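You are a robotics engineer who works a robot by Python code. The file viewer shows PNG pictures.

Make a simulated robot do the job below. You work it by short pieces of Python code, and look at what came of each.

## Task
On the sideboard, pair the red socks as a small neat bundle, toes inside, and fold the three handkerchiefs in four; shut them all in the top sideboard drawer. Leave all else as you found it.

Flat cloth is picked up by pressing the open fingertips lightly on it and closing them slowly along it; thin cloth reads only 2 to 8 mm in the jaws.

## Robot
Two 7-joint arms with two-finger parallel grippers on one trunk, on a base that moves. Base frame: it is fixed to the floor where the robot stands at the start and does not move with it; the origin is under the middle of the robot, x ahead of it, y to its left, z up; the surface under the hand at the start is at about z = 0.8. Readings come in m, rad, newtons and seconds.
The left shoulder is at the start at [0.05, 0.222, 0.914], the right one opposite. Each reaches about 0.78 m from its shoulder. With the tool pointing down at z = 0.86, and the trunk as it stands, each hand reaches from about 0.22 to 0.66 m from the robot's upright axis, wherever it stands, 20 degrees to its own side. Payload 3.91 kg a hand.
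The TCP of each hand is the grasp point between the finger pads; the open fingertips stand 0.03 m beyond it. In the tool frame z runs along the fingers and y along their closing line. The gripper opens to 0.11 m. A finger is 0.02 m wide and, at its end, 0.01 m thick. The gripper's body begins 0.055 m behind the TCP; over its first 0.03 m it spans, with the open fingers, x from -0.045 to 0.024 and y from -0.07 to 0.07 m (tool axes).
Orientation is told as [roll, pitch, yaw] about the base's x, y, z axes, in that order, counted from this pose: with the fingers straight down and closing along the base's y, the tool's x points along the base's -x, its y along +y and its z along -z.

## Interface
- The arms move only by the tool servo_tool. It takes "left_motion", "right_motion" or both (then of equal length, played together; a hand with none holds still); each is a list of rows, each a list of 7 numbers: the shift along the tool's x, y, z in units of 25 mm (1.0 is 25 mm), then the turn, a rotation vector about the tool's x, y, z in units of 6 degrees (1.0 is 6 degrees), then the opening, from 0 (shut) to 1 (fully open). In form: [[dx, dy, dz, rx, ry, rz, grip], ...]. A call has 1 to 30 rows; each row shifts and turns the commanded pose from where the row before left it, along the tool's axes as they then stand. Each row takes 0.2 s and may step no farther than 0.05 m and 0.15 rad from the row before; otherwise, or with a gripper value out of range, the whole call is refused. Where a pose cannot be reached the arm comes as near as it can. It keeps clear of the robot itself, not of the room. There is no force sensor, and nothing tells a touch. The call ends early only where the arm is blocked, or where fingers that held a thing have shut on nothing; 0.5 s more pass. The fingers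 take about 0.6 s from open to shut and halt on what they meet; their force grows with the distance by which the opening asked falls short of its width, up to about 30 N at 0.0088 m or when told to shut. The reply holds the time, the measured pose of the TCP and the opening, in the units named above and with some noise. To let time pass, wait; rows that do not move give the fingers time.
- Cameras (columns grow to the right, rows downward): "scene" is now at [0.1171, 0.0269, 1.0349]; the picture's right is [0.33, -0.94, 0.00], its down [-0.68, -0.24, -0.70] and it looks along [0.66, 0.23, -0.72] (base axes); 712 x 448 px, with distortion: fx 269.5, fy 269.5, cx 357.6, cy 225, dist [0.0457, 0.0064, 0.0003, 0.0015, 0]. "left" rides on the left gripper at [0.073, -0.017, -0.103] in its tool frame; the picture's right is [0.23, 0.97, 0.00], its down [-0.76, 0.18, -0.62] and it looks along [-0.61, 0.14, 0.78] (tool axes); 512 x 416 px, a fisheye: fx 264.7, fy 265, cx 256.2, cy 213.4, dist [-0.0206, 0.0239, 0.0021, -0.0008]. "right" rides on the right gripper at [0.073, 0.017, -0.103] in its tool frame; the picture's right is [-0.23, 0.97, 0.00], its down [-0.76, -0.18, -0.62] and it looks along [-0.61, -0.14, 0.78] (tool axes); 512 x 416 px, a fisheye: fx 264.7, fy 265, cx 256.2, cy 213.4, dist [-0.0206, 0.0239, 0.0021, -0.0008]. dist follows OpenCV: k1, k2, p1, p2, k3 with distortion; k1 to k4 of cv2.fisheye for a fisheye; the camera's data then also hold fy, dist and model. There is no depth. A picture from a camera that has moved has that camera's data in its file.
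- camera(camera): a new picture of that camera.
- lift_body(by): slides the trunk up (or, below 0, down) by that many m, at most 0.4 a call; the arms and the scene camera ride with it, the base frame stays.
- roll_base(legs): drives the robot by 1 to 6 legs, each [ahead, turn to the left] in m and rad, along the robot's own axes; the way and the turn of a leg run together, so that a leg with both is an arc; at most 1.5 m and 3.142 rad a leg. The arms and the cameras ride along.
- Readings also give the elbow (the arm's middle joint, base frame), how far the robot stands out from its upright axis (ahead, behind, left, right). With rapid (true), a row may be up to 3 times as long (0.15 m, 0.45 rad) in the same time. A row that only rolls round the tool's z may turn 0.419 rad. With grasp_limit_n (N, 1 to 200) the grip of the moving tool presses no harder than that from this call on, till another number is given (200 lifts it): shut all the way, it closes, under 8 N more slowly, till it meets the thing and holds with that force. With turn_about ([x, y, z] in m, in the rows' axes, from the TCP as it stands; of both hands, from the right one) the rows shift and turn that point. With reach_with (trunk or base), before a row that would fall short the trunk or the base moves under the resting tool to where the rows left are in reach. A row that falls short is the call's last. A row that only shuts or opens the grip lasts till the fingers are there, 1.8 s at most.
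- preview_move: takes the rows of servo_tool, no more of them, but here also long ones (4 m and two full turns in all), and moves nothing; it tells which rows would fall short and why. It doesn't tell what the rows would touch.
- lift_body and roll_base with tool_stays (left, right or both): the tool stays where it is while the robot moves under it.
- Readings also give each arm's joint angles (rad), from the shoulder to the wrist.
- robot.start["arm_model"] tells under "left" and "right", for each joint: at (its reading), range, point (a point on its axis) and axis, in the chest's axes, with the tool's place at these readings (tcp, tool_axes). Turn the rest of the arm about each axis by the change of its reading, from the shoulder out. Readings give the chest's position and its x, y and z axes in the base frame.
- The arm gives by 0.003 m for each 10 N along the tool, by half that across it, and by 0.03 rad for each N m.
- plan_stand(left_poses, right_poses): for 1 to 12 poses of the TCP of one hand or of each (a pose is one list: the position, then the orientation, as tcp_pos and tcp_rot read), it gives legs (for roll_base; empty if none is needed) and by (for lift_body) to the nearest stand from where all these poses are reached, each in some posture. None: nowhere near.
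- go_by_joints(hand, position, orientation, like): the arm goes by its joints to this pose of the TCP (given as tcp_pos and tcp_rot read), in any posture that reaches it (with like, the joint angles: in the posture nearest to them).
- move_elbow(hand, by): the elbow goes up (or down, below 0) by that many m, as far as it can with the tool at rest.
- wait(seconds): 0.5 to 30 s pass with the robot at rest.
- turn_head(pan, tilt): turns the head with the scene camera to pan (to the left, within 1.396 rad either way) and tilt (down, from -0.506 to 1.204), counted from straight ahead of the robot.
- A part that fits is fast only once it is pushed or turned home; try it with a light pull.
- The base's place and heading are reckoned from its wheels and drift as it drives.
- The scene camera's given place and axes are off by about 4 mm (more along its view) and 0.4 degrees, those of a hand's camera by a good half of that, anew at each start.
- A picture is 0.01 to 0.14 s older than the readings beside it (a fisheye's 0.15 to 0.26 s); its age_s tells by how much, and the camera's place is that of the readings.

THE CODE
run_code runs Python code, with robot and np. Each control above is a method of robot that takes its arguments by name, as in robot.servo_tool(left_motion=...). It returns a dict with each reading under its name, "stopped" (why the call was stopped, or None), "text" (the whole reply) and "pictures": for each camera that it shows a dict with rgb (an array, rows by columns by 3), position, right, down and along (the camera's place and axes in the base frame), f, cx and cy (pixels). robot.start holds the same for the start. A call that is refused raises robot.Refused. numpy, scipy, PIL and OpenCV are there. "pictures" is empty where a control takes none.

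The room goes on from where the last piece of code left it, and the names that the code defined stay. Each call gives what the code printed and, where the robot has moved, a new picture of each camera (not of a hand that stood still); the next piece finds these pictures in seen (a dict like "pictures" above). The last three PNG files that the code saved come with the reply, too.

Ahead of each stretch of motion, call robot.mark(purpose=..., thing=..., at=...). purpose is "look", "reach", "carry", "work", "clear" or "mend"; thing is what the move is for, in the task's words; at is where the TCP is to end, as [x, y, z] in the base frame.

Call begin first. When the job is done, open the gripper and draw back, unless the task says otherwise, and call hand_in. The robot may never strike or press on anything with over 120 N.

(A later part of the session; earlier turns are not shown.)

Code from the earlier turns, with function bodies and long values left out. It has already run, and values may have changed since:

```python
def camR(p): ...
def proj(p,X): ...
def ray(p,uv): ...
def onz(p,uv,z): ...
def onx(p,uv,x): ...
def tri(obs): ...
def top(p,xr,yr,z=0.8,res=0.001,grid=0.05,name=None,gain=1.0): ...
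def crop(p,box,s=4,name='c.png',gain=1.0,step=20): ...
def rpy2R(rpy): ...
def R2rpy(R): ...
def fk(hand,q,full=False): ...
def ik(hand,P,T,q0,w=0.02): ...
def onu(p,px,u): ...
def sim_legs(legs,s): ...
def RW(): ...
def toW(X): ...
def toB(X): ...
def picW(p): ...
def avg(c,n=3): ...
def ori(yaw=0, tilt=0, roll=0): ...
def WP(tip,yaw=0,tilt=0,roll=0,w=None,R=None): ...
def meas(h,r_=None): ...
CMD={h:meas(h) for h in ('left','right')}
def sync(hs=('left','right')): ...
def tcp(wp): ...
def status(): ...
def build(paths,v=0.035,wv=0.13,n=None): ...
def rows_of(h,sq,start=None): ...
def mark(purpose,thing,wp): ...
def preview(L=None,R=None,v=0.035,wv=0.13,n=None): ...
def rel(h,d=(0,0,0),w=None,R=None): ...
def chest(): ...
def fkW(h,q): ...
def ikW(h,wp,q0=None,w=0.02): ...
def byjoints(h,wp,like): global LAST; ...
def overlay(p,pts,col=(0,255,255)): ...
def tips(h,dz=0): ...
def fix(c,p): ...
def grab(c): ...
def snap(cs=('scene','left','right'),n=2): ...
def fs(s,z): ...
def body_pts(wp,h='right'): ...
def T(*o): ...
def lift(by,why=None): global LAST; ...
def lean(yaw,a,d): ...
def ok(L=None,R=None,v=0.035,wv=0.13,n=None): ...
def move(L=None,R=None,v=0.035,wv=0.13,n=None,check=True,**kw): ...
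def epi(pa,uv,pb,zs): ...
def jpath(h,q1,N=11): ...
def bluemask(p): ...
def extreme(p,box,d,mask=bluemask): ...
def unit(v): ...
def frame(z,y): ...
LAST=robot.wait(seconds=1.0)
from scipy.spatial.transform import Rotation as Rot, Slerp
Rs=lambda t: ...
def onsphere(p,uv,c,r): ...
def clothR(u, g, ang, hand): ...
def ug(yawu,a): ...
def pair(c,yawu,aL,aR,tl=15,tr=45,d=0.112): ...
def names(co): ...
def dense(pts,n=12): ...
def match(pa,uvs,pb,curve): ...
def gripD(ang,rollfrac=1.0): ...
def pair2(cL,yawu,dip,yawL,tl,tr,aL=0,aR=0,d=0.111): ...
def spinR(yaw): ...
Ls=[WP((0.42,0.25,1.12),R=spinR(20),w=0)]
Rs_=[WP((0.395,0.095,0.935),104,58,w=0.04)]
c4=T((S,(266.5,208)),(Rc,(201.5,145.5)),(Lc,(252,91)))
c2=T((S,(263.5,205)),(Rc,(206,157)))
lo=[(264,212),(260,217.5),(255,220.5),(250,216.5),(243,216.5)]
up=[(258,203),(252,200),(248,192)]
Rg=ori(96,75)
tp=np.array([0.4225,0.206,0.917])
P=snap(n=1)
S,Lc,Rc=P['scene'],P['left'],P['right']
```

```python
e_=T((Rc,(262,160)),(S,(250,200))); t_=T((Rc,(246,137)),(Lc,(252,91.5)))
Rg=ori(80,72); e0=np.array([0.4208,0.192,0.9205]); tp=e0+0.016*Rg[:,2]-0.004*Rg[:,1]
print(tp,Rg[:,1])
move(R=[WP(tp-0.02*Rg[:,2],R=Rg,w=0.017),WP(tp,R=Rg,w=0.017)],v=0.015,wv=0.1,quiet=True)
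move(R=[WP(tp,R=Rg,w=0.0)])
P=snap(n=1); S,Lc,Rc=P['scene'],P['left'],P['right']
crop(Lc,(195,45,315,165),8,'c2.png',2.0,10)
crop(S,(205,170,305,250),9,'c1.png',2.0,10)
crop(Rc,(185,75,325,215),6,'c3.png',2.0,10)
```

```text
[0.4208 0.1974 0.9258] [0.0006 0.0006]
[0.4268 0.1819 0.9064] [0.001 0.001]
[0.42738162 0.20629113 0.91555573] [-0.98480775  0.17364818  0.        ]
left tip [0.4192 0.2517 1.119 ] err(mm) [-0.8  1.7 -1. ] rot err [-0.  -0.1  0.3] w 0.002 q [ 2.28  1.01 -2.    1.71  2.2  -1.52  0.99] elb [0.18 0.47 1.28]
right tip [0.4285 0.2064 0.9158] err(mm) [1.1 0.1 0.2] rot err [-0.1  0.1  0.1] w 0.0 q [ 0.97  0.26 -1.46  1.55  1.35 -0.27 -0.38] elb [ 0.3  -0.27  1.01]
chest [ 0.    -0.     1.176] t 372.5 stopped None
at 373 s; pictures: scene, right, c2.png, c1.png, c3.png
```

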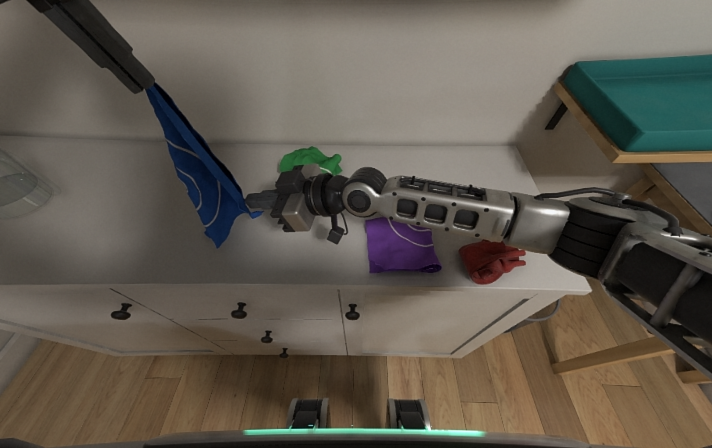

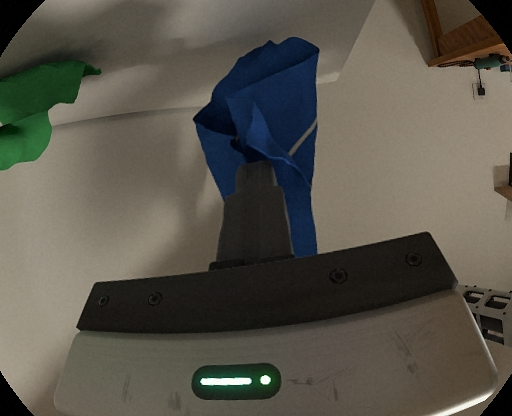

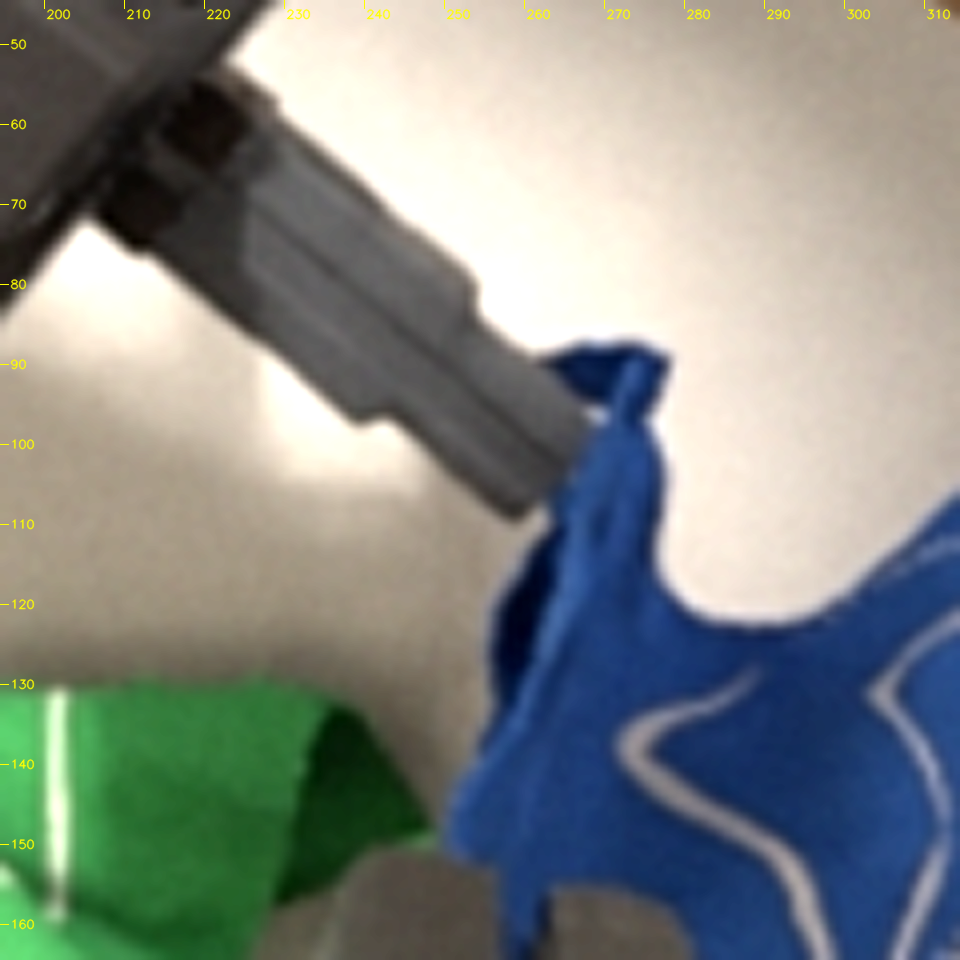

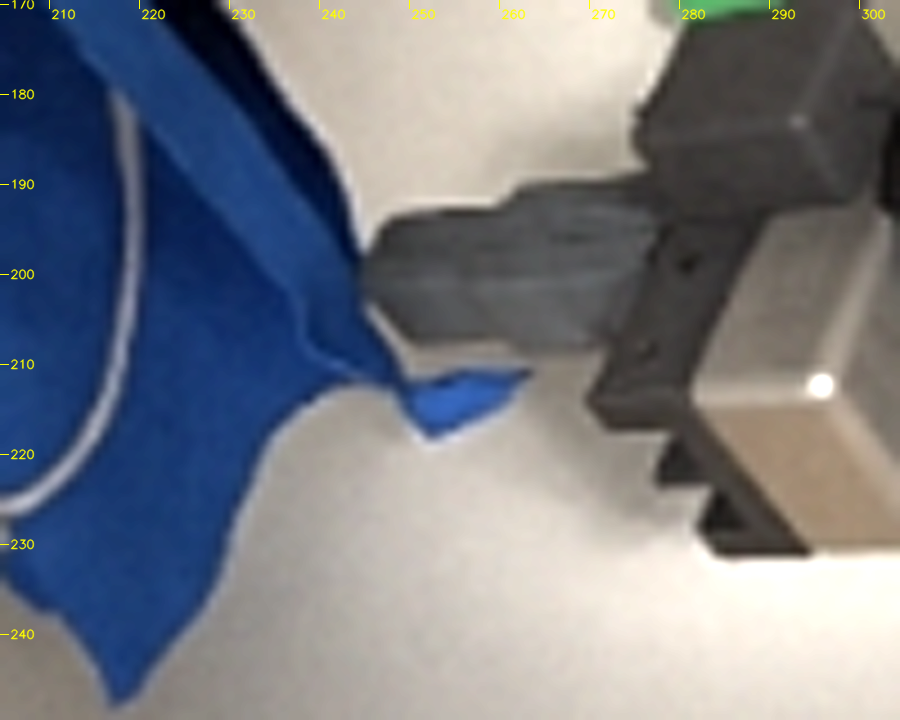

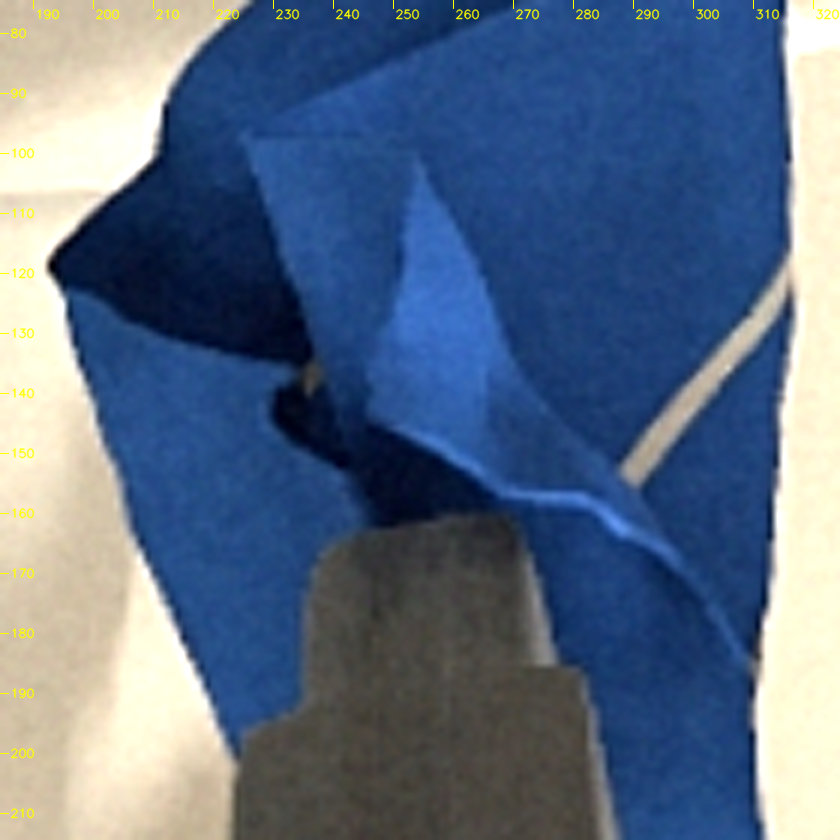

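```python
status()
P=snap(n=1); S,Lc,Rc=P['scene'],P['left'],P['right']
crop(Lc,(215,55,315,155),9,'c2.png',2.0,10)
crop(S,(205,170,305,250),9,'c1.png',2.0,10)
crop(Rc,(185,75,325,215),6,'c3.png',2.0,10)
```

```text
left tip [0.4192 0.2517 1.119 ] err(mm) [-0.8  1.7 -1. ] rot err [-0.  -0.1  0.3] w 0.002 q [ 2.28  1.01 -2.    1.71  2.2  -1.52  0.99] elb [0.18 0.47 1.28]
right tip [0.4285 0.2064 0.9158] err(mm) [1.1 0.1 0.2] rot err [-0.1  0.1  0.1] w 0.0 q [ 0.97  0.26 -1.46  1.55  1.35 -0.27 -0.38] elb [ 0.3  -0.27  1.01]
chest [ 0.    -0.     1.176] t 372.5 stopped None
at 373 s; pictures: c2.png, c1.png, c3.png
```

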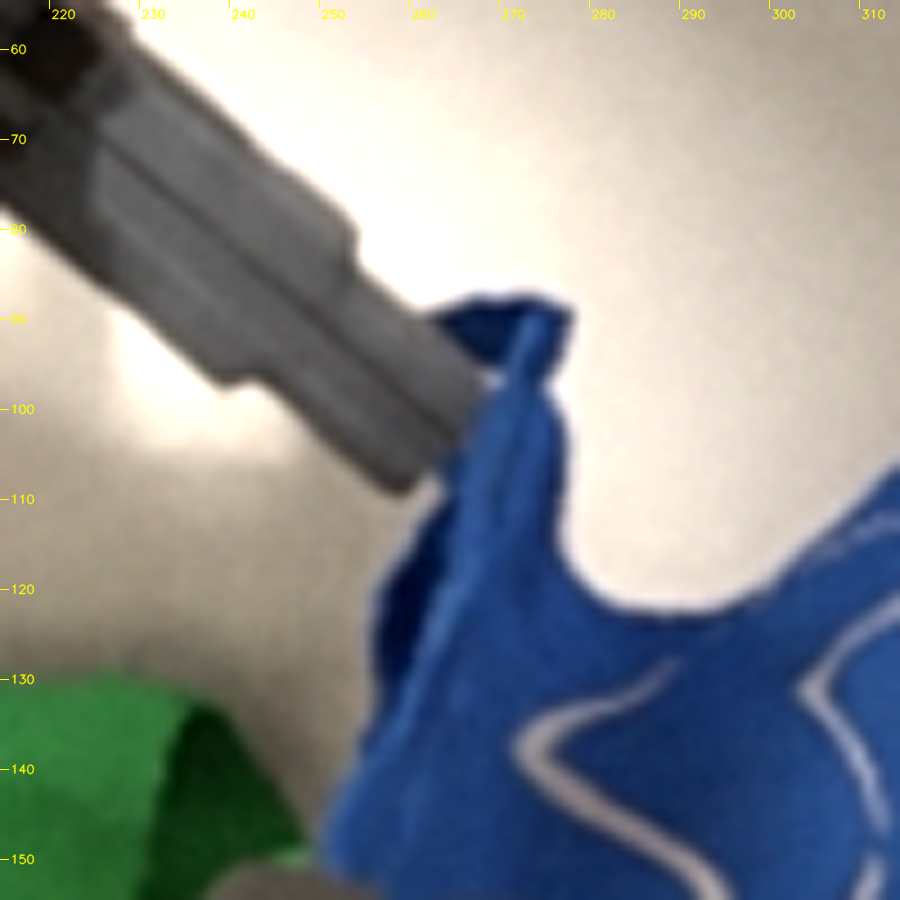

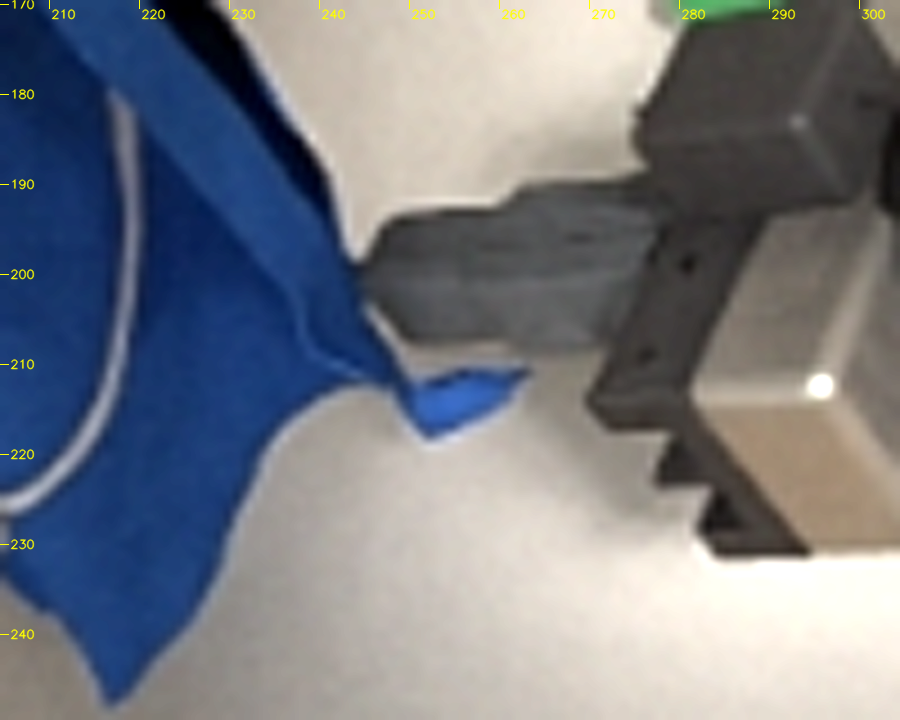

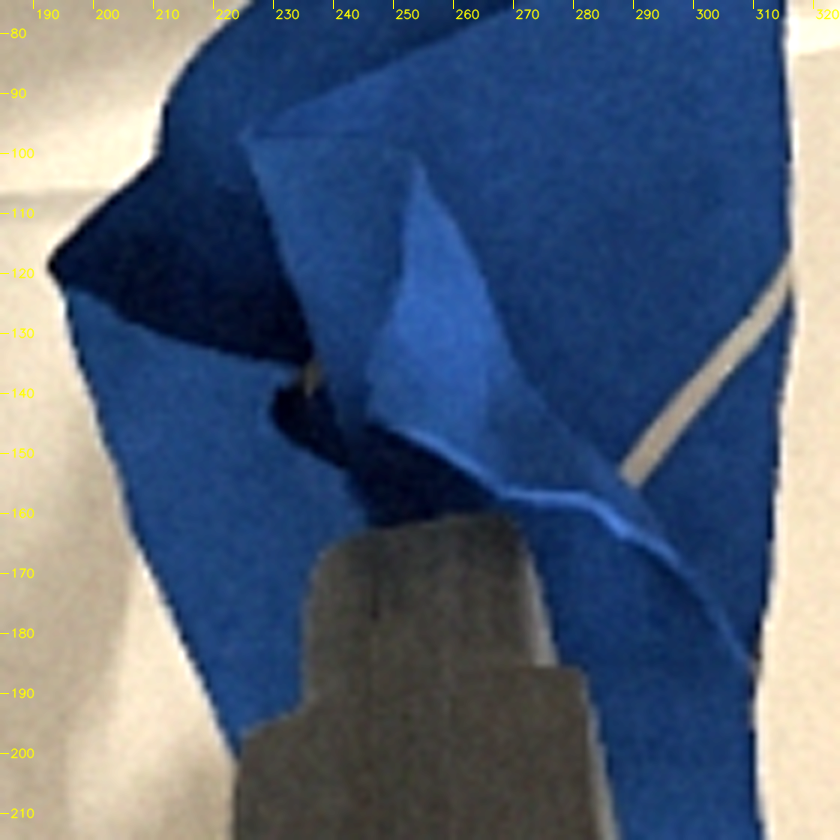

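```python
c4=T((S,(263.8,211)),(Rc,(246,144)))
lo_=T((S,(252.5,218)),(Rc,(254,101)))
up_=T((Lc,(274,89)),(Rc,(297,168))); up2=T((S,(237.5,207)),(Rc,(310,185)))
up=[(257,210.5),(250,212.5),(243,211),(238,208.5)]
for u_,row in zip(up,match(S,up,Rc,[(246,144),(268,156),(283,158),(297,168),(310,185)])): print('upper edge',u_,[x.round(4) for x,_,_ in row])
print('fold', T((S,(243,212)),(Rc,(225,97))))
print(proj(Lc,[c4,lo_]).round(1))
```

```text
[0.4216 0.1821 0.895 ] [0.0007 0.0007]
[0.4201 0.2092 0.8743] [0.0003 0.0003]
[0.4042 0.2056 0.9156] [0.0001 0.0001]
[0.4002 0.2124 0.9288] [0.0012 0.0012]
upper edge (257, 210.5) [array([0.4144, 0.1903, 0.9042])]
upper edge (250, 212.5) [array([0.4024, 0.1968, 0.9133])]
upper edge (243, 211) [array([0.4037, 0.2084, 0.9156])]
upper edge (238, 208.5) [array([0.4107, 0.2197, 0.9135])]
[0.4442 0.2368 0.8637] [0.0018 0.0018]
fold [0.4442415  0.23683736 0.86366885]
[[256.   88.8]
 [275.2  98.2]]
at 373 s; pictures: none, as the robot has not moved
```

```python
Rg=ori(116,77); c4r=np.array([0.426,0.180,0.8955]); tp=c4r+0.023*Rg[:,2]+np.array([0,0,0.0])
w1=WP(CMD['right']['tip']-0.03*CMD['right']['R'][:,2],R=ori(92,73),w=0.02)
pre=WP(tp-0.036*Rg[:,2],R=Rg,w=0.032)
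print(tp, ok(R=[w1,pre,WP(tp,R=Rg,w=0.032)]), (tp+Rg@np.array([0.073,0.017,-0.133])).round(3))
mark('mend','blue handkerchief',WP(tp,R=Rg))
move(R=[w1,pre],v=0.02,wv=0.1)
robot.wait(seconds=0.6)
P=snap(n=1); S,Lc,Rc=P['scene'],P['left'],P['right']
crop(Lc,(205,45,315,155),8,'c2.png',2.0,10)
crop(S,(215,170,315,250),9,'c1.png',2.0,10)
crop(Rc,(195,95,325,225),7,'c3.png',2.0,10)
```

```text
[0.41617588 0.20014243 0.89032613] True [0.465 0.061 0.849]
left tip [0.4191 0.2515 1.1191] err(mm) [-0.9  1.5 -0.9] rot err [-0.  -0.1  0.3] w 0.002 q [ 2.28  1.01 -2.    1.71  2.2  -1.52  0.99] elb [0.18 0.47 1.28]
right tip [0.432  0.1688 0.8989] err(mm) [0.5 0.1 0.5] rot err [ 0.1  0.2 -0.1] w 0.0329 q [ 0.95 -0.   -1.12  0.76  2.22 -1.29 -1.69] elb [ 0.3  -0.2   1.01]
chest [ 0.    -0.     1.176] t 375.0 stopped None
at 376 s; pictures: scene, right, c2.png, c1.png, c3.png
```

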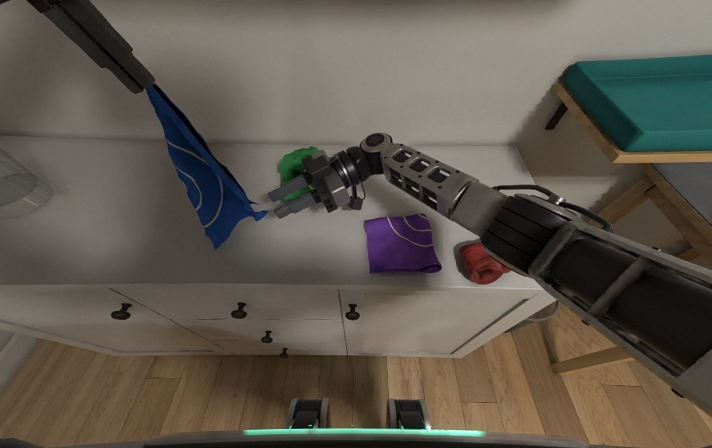

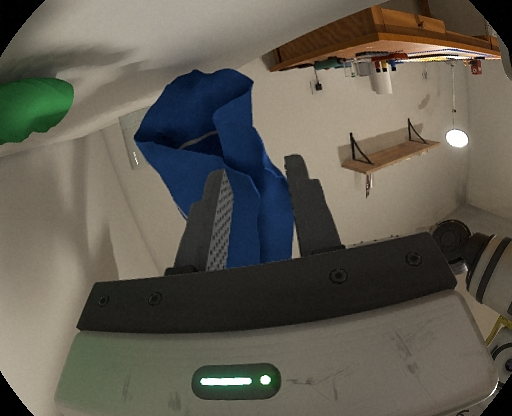

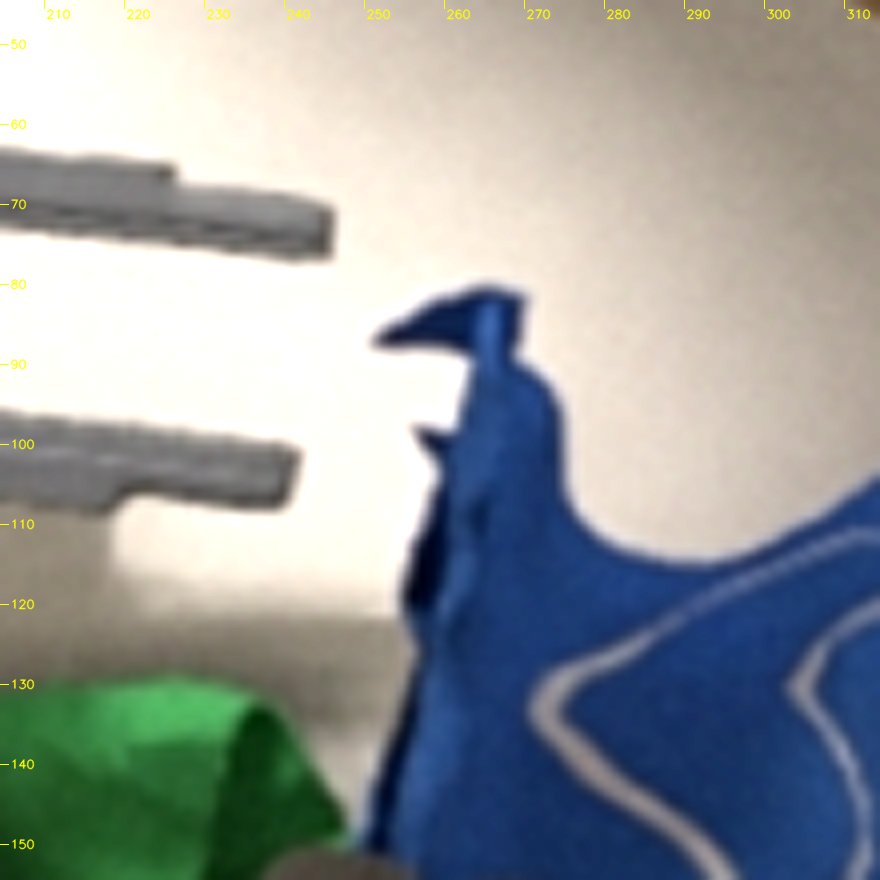

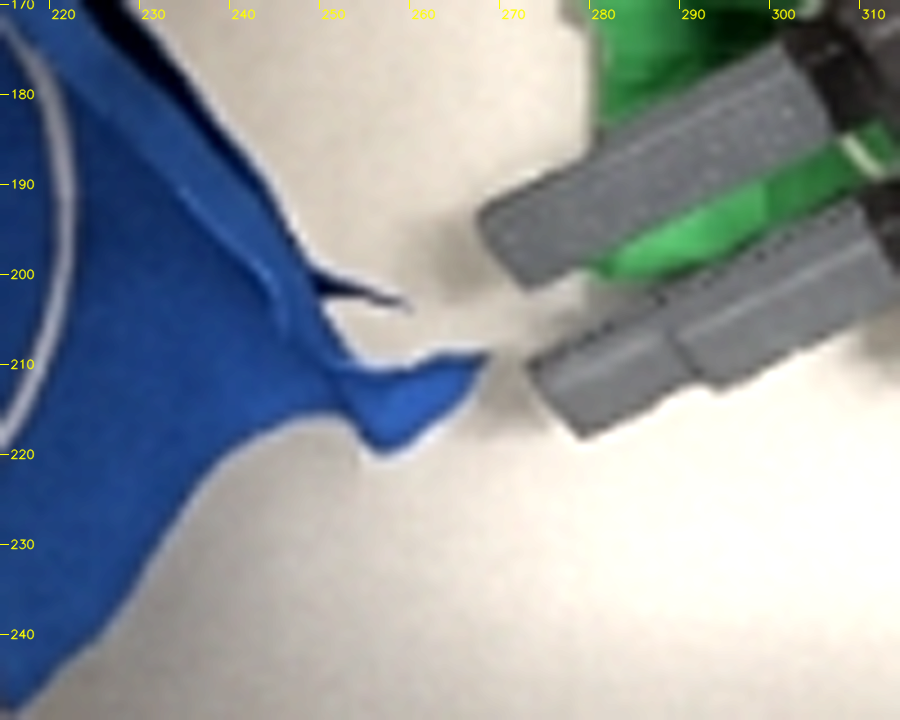

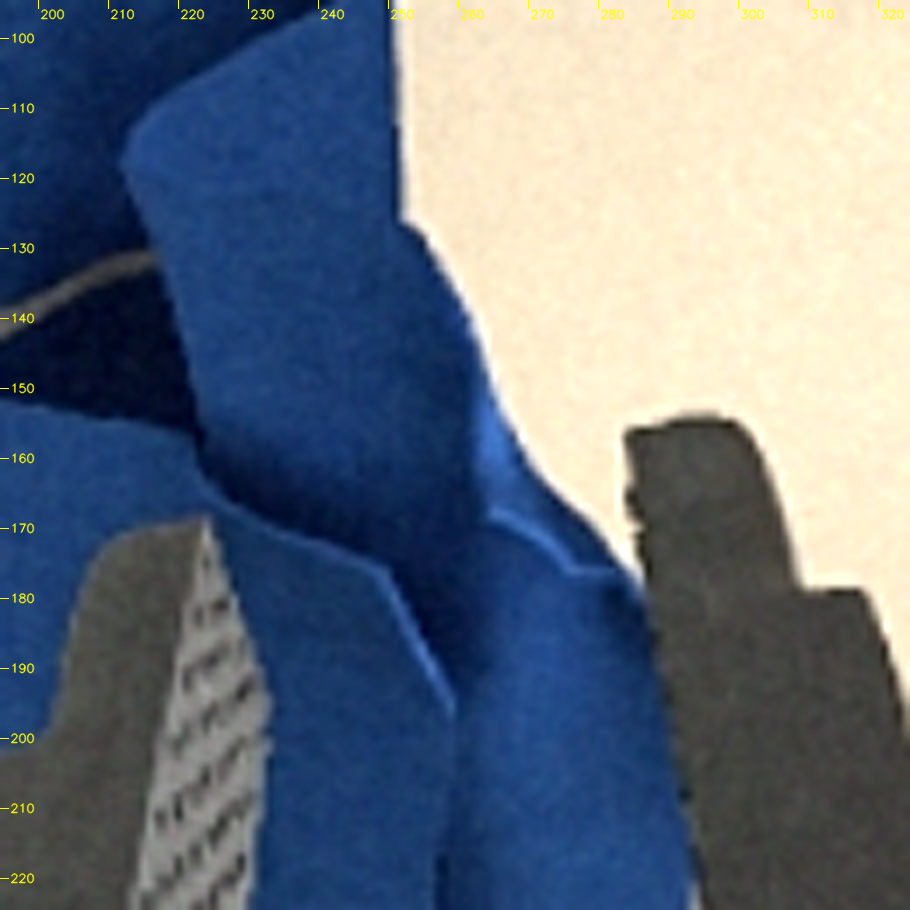

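```python
c4=T((S,(269,209)),(Rc,(263.5,168)),(Lc,(251,87))); c2=T((S,(260,204)),(Rc,(249,176)),(Lc,(256,98)))
b_=T((Lc,(265,80.5)),(Rc,(283,177))); lo_=T((S,(257,220)),(Rc,(253,127)))
for x in (c4,c2,b_,lo_): print((Rg.T@(x-tp)).round(4))
tp2=c4+0.021*Rg[:,2]+0.001*Rg[:,0]+0.003*Rg[:,1]; print((Rg.T@(tp2-tp)).round(4))
if np.linalg.norm(tp2-tp)<0.014:
    move(R=[WP(tp2-0.02*Rg[:,2],R=Rg,w=0.032),WP(tp2,R=Rg,w=0.030)],v=0.015,wv=0.1,quiet=True)
    move(R=[WP(tp2,R=Rg,w=0.0)])
P=snap(n=1); S,Lc,Rc=P['scene'],P['left'],P['right']
crop(Lc,(205,45,315,155),8,'c2.png',2.0,10)
crop(S,(215,170,315,250),9,'c1.png',2.0,10)
crop(Rc,(195,95,325,225),7,'c3.png',2.0,10)
```

```text
[0.4241 0.1741 0.8971] [0.0012 0.0009 0.0014]
[0.4303 0.1899 0.9037] [0.001  0.0008 0.0013]
[0.404  0.1898 0.9132] [0.0019 0.0019]
[0.4152 0.1995 0.875 ] [0.0004 0.0004]
[-0.0005  0.0043 -0.0277]
[-0.0096 -0.0082 -0.018 ]
[-0.0214  0.0155 -0.009 ]
[0.015  0.0011 0.0033]
[ 0.0005  0.0073 -0.0067]
left tip [0.4191 0.2516 1.119 ] err(mm) [-0.9  1.6 -1. ] rot err [-0.  -0.1  0.3] w 0.002 q [ 2.28  1.01 -2.    1.71  2.2  -1.52  0.99] elb [0.18 0.47 1.28]
right tip [0.4137 0.1916 0.8914] err(mm) [1.1 0.6 0.1] rot err [ 0.   0.2 -0.2] w 0.002 q [ 0.92 -0.03 -1.12  0.8   2.19 -1.22 -1.66] elb [ 0.29 -0.19  1.  ]
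chest [ 0.    -0.     1.176] t 377.6 stopped None
at 378 s; pictures: scene, right, c2.png, c1.png, c3.png
```

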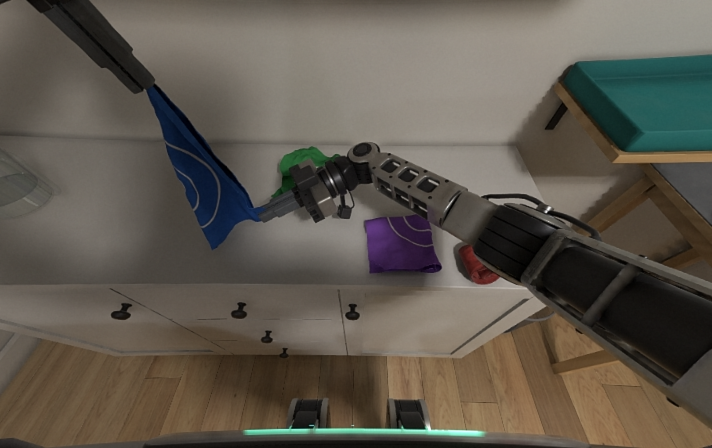

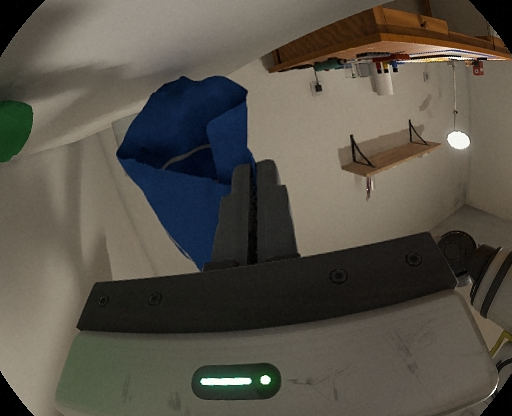

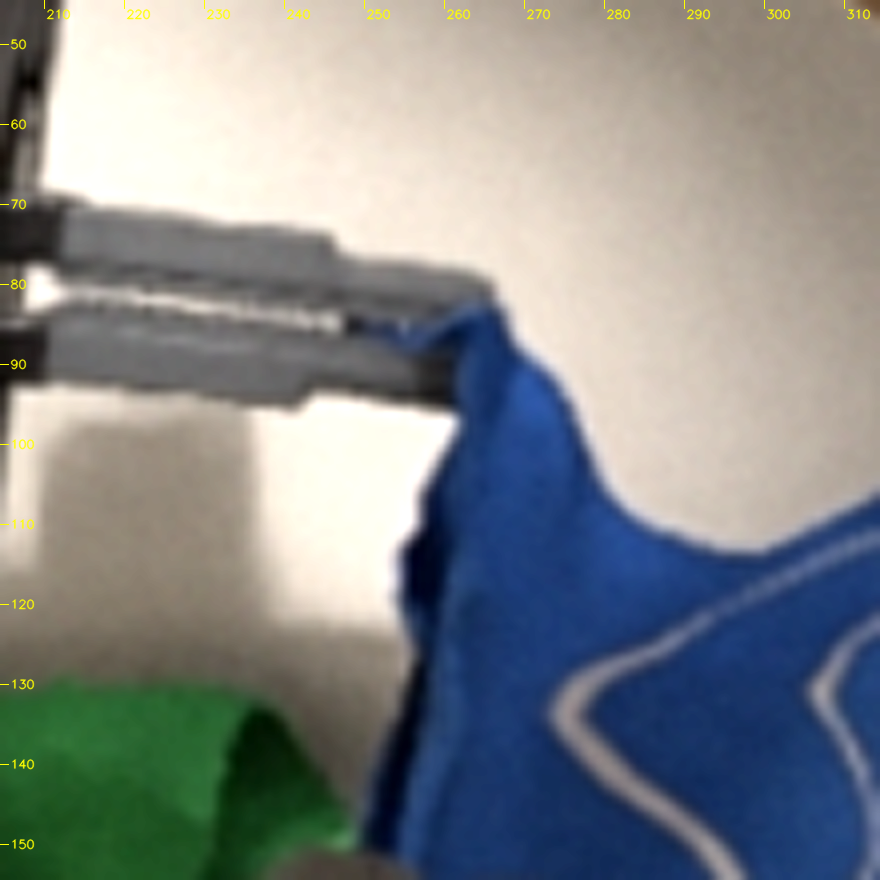

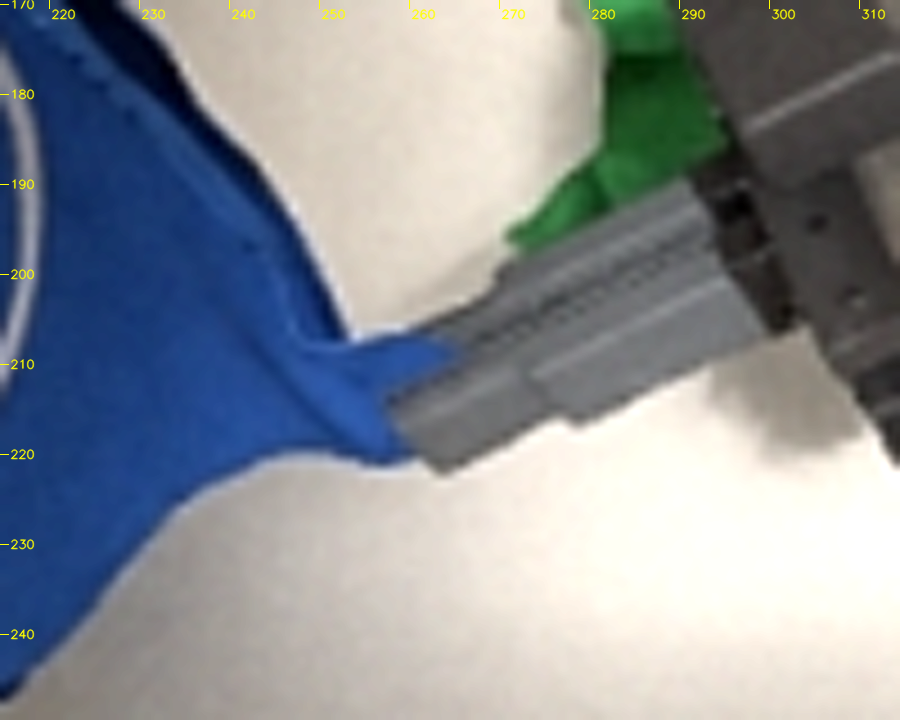

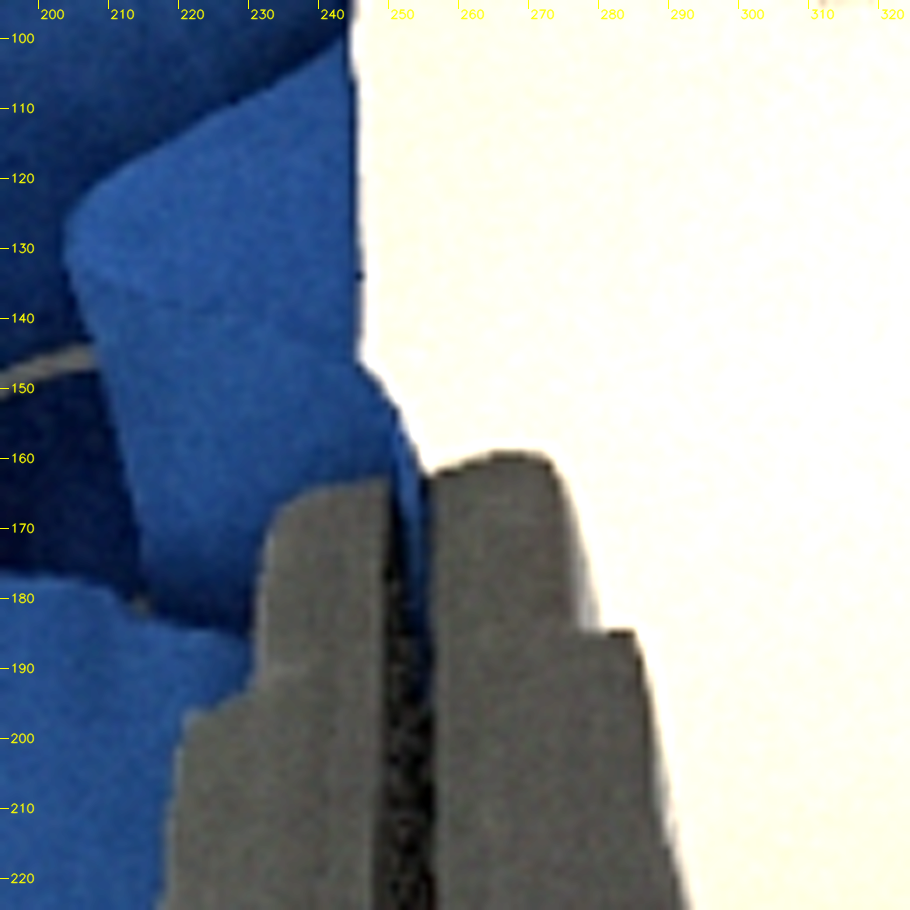

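```python
def hands(x,z,a=0,yl=0.268,d=0.226,tl=-46,tr=38,zl=0.0):
    # a>0: fingers point toward the wall, a<0 toward the robot
    Ry=Rot.from_euler('y',-np.radians(a)).as_matrix()
    return WP((x,yl,z+zl),R=Ry@ori(90,tl),w=0), WP((x,yl-d,z),R=Ry@ori(90,tr),w=0)
print(hands(0.4,1,20)[1]['R'][:,2])
Ls=[WP((0.405,0.262,1.11),R=Rot.from_euler('x',-np.radians(10)).as_matrix()@spinR(55),w=0),hands(0.355,1.085,d=0.218)[0],hands(0.285,1.07)[0]]
Rs_=[WP((0.395,0.115,0.955),103,60,w=0),hands(0.355,1.07,d=0.218)[1],hands(0.285,1.07)[1]]
rest=[hands(0.275,0.96),hands(0.36,0.89,-10),hands(0.49,0.89,-10),hands(0.46,0.89,5),hands(0.40,0.865,18),hands(0.315,0.815,28)]
qL=np.array(LAST['left_joint angles']); qR=np.array(LAST['right_joint angles'])
for a,b in zip(Ls+[r_[0] for r_ in rest],Rs_+[r_[1] for r_ in rest]):
    qL,e1,_=ikW('left',a,qL); qR,e2,_=ikW('right',b,qR); print(qL.round(2),qR.round(2),round(e1,4),round(e2,4),np.linalg.norm(a['tip']-b['tip']).round(3),a['R'][:,2].round(2))
print(ok(L=Ls+[r_[0] for r_ in rest],R=Rs_+[r_[1] for r_ in rest],v=0.05,wv=0.15))
```

```text
[ 0.26951555  0.61566148 -0.74048789]
[ 2.31  1.14 -2.07  1.74  2.3  -1.46  1.49] [ 1.01  0.42 -1.2   1.65  1.81 -0.93 -0.88] 0.0 0.0 0.214 [ 0.   -0.46 -0.89]
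[ 2.29  1.46 -2.13  1.89  2.43 -1.38  1.94] [ 1.43  0.55 -1.18  2.06  1.65 -1.24 -0.06] 0.0 0.0 0.219 [-0.   -0.72 -0.69]
[ 2.3   1.73 -2.05  2.13  2.33 -1.47  2.04] [ 1.45  0.59 -1.17  2.32  1.61 -1.23  0.18] 0.0 0.0 0.226 [-0.   -0.72 -0.69]
[ 2.15  1.8  -2.3   2.15  2.16 -1.25  1.8 ] [ 1.19  0.64 -1.39  2.37  1.23 -1.09  0.14] 0.0 0.0 0.226 [-0.   -0.72 -0.69]
[ 1.75  1.25 -2.25  1.69  2.51 -1.07  1.55] [ 1.06  0.58 -1.35  1.89  1.52 -1.04 -0.33] 0.0 0.0 0.226 [-0.12 -0.72 -0.68]
[ 1.56  0.82 -2.1   1.02  2.72 -1.3   1.43] [ 1.14  0.35 -1.25  1.27  1.71 -1.2  -0.75] 0.0 0.0 0.226 [-0.12 -0.72 -0.68]
[ 1.61  1.08 -2.08  1.42  2.6  -0.99  1.33] [ 1.07  0.5  -1.28  1.66  1.4  -1.02 -0.57] 0.0 0.0 0.226 [ 0.06 -0.72 -0.69]
[ 1.54  1.34 -2.1   1.76  2.52 -0.69  1.12] [ 0.88  0.6  -1.31  2.    0.89 -0.94 -0.33] 0.0 0.0 0.226 [ 0.21 -0.72 -0.66]
[ 1.33  1.52 -2.18  1.95  2.79 -0.44  0.49] [ 0.52  0.63 -1.37  2.2   0.26 -0.93 -0.18] 0.0 0.0 0.226 [ 0.33 -0.72 -0.61]
True
at 379 s; pictures: scene
```

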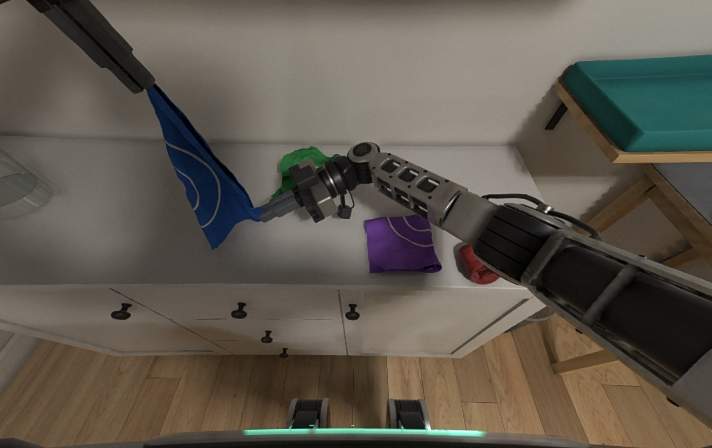

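```python
mark('work','blue handkerchief',Rs_[-1])
move(L=Ls,R=Rs_,v=0.03,wv=0.13)
P=snap(n=1); S,Lc,Rc=P['scene'],P['left'],P['right']
```

```text
left tip [0.2845 0.2681 1.0689] err(mm) [-0.5  0.1 -1.1] rot err [-0.1 -0.1  0.4] w 0.002 q [ 2.28  1.74 -2.04  2.14  2.33 -1.46  2.04] elb [0.02 0.52 1.15]
right tip [0.2866 0.042  1.0705] err(mm) [1.6 0.  0.5] rot err [-0.1  0.3 -0. ] w 0.002 q [ 1.66  0.64 -1.38  2.31  1.7  -1.04  0.16] elb [ 0.31 -0.38  1.2 ]
chest [ 0.    -0.     1.176] t 382.0 stopped None
at 382 s; pictures: scene, right, left
```

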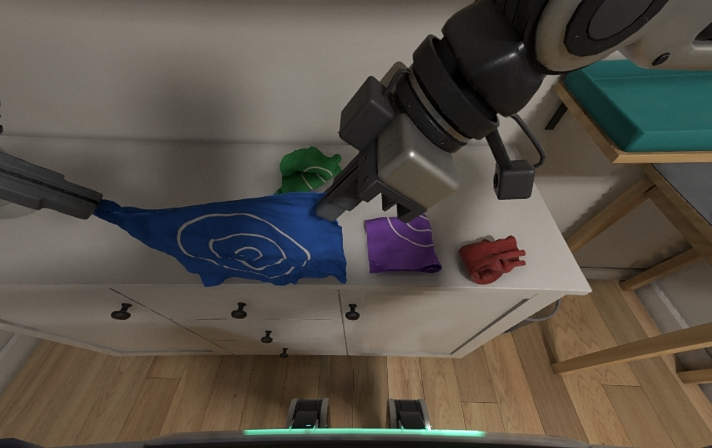

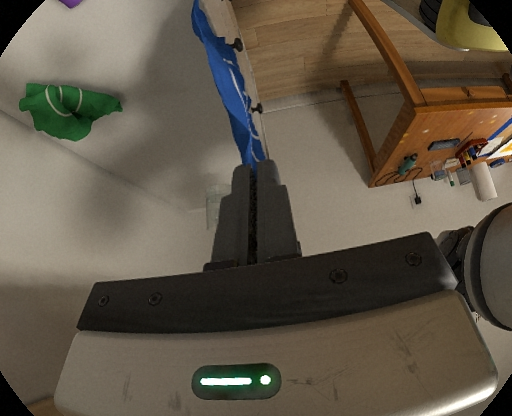

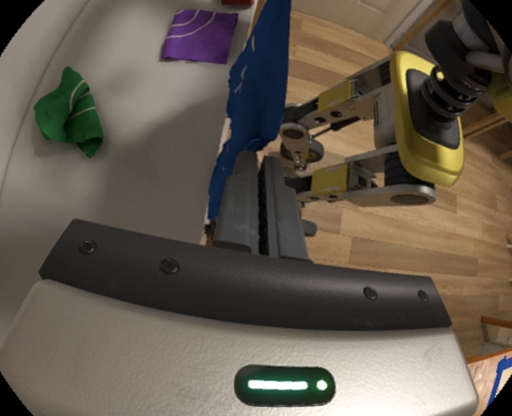

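```python
P=snap(n=1); S,Lc,Rc=P['scene'],P['left'],P['right']
crop(S,(80,170,370,310),4,'c1.png',1.8,20)
crop(Lc,(180,0,330,250),4,'c2.png',2.0,20)
for z_ in (0.82,0.83): print(onz(S,[(205,285),(346,282),(280,279)],z_).round(3))
```

```text
[[0.307 0.283 0.82 ]
 [0.317 0.029 0.82 ]
 [0.321 0.151 0.82 ]]
[[0.303 0.277 0.83 ]
 [0.313 0.028 0.83 ]
 [0.316 0.148 0.83 ]]
at 385 s; pictures: c1.png, c2.png
```

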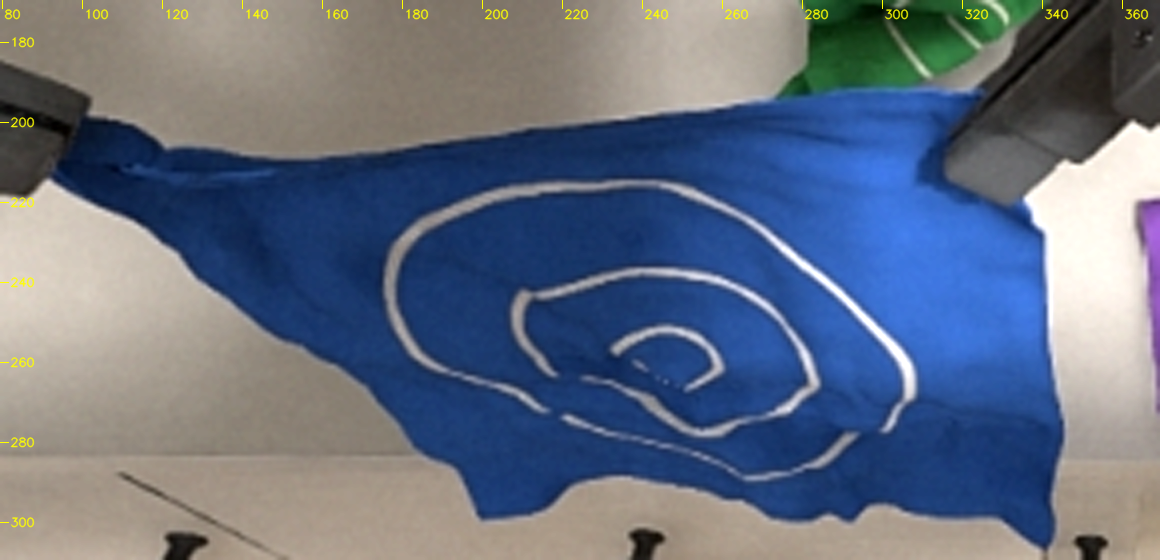

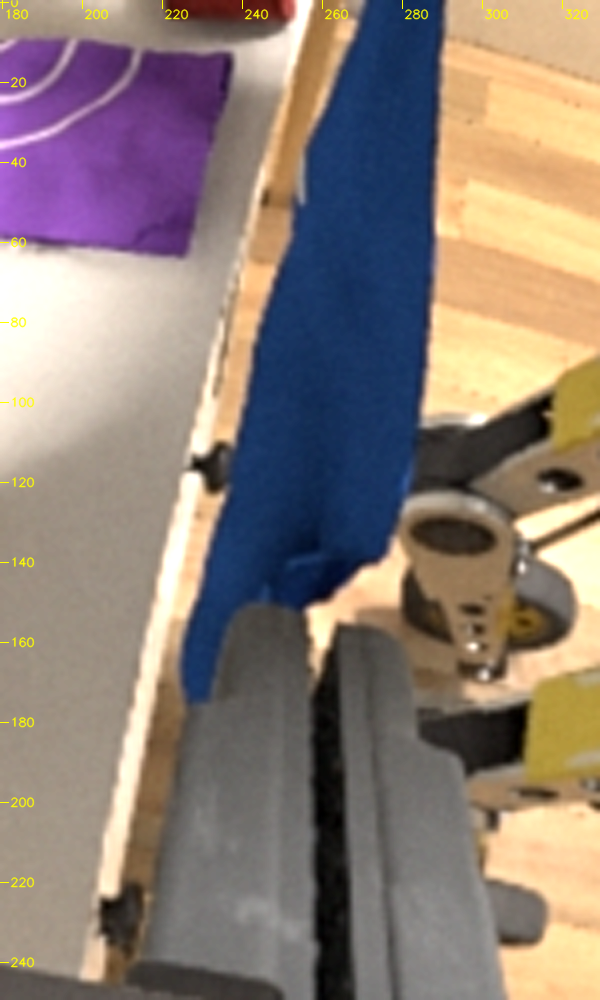

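```python
seq=[hands(0.275,1.0),hands(0.29,0.955,-3),hands(0.36,0.895,-10),hands(0.485,0.89,-10)]
mark('work','blue handkerchief',seq[-1][1])
move(L=[s_[0] for s_ in seq],R=[s_[1] for s_ in seq],v=0.03,wv=0.12)
P=snap(n=1); S,Lc,Rc=P['scene'],P['left'],P['right']
top(S,(0.26,0.56),(-0.05,0.35),0.8,0.0004,0.02,'c1.png',1.6)
```

```text
left tip [0.4849 0.2686 0.8896] err(mm) [-0.1  0.6 -0.4] rot err [-0.2 -0.3  0.4] w 0.002 q [ 1.43  0.89 -1.83  1.06  2.52 -1.33  1.52] elb [0.24 0.45 1.14]
right tip [0.4859 0.043  0.89  ] err(mm) [ 0.9  1.  -0. ] rot err [-0.1  0.1 -0.1] w 0.002 q [ 1.29  0.39 -1.51  1.29  1.92 -1.05 -0.77] elb [ 0.33 -0.31  1.1 ]
chest [-0.     0.     1.175] t 388.3 stopped None
at 389 s; pictures: scene, right, left, c1.png
```

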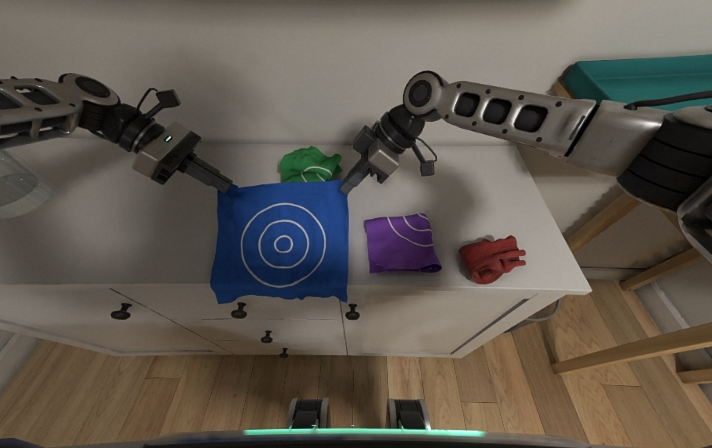

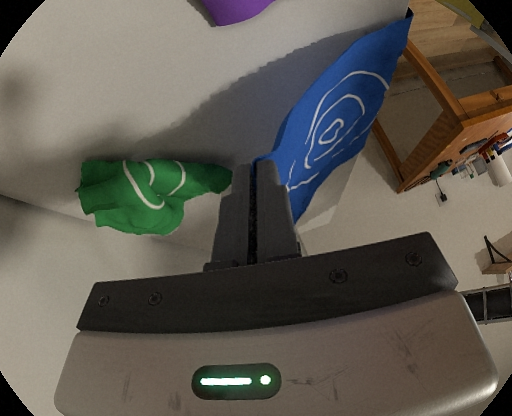

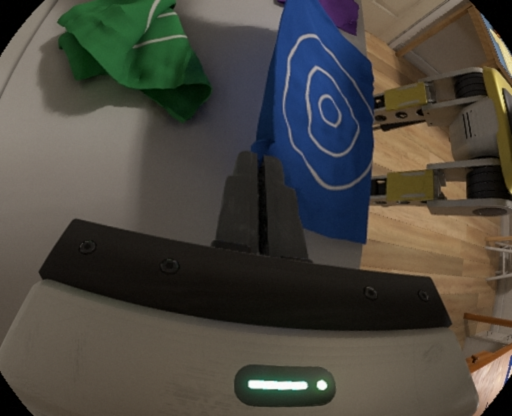

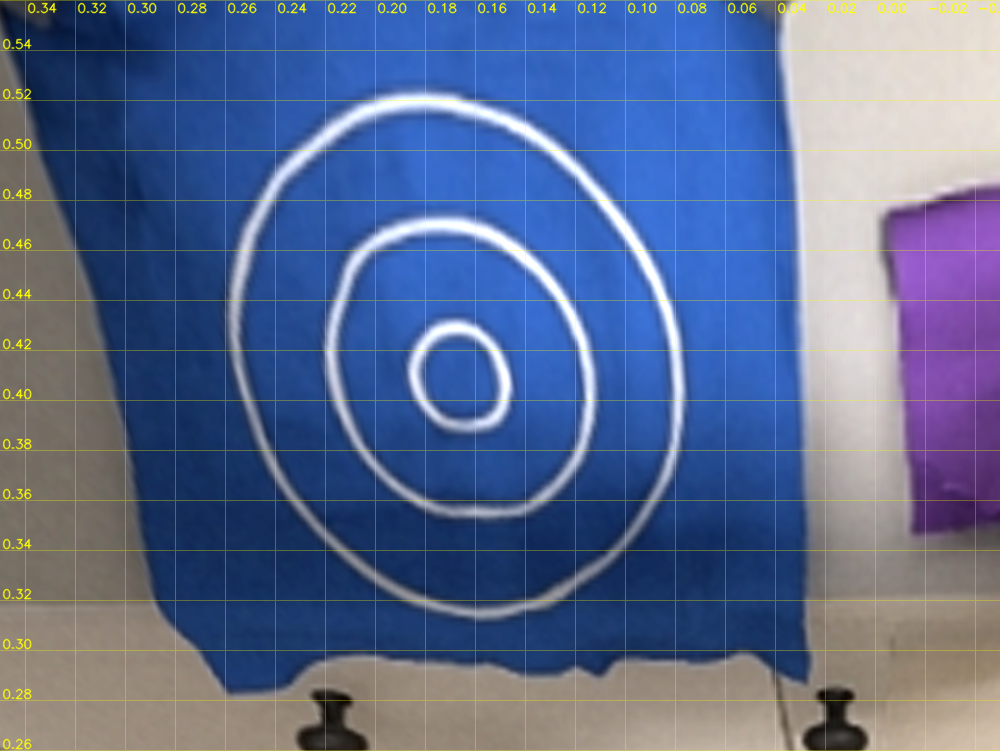

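```python
seq=[hands(0.511,0.888,-10),hands(0.495,0.883,-2),hands(0.46,0.885,8),hands(0.41,0.868,18)]
mark('work','blue handkerchief',seq[-1][1])
move(L=[s_[0] for s_ in seq],R=[s_[1] for s_ in seq],v=0.02,wv=0.1)
P=snap(n=1); S,Lc,Rc=P['scene'],P['left'],P['right']
top(S,(0.26,0.50),(-0.03,0.33),0.8,0.00035,0.02,'c1.png',1.6)
crop(Lc,(200,0,440,280),3,'c2.png',1.8,20)
crop(Rc,(200,0,440,280),3,'c3.png',1.8,20)
```

```text
left tip [0.4098 0.2691 0.8674] err(mm) [-0.2  1.1 -0.6] rot err [0.1 0.2 0.4] w 0.002 q [ 1.2   1.35 -1.69  1.74  2.38 -0.76  1.23] elb [0.12 0.51 1.14]
right tip [0.4108 0.0423 0.8684] err(mm) [0.8 0.3 0.4] rot err [ 0.2  0.5 -0.1] w 0.002 q [ 1.26  0.61 -1.71  1.96  0.96 -0.69 -0.11] elb [ 0.3  -0.37  1.09]
chest [ 0.    -0.     1.175] t 391.2 stopped None
at 392 s; pictures: scene, right, left, c1.png, c2.png, c3.png
```

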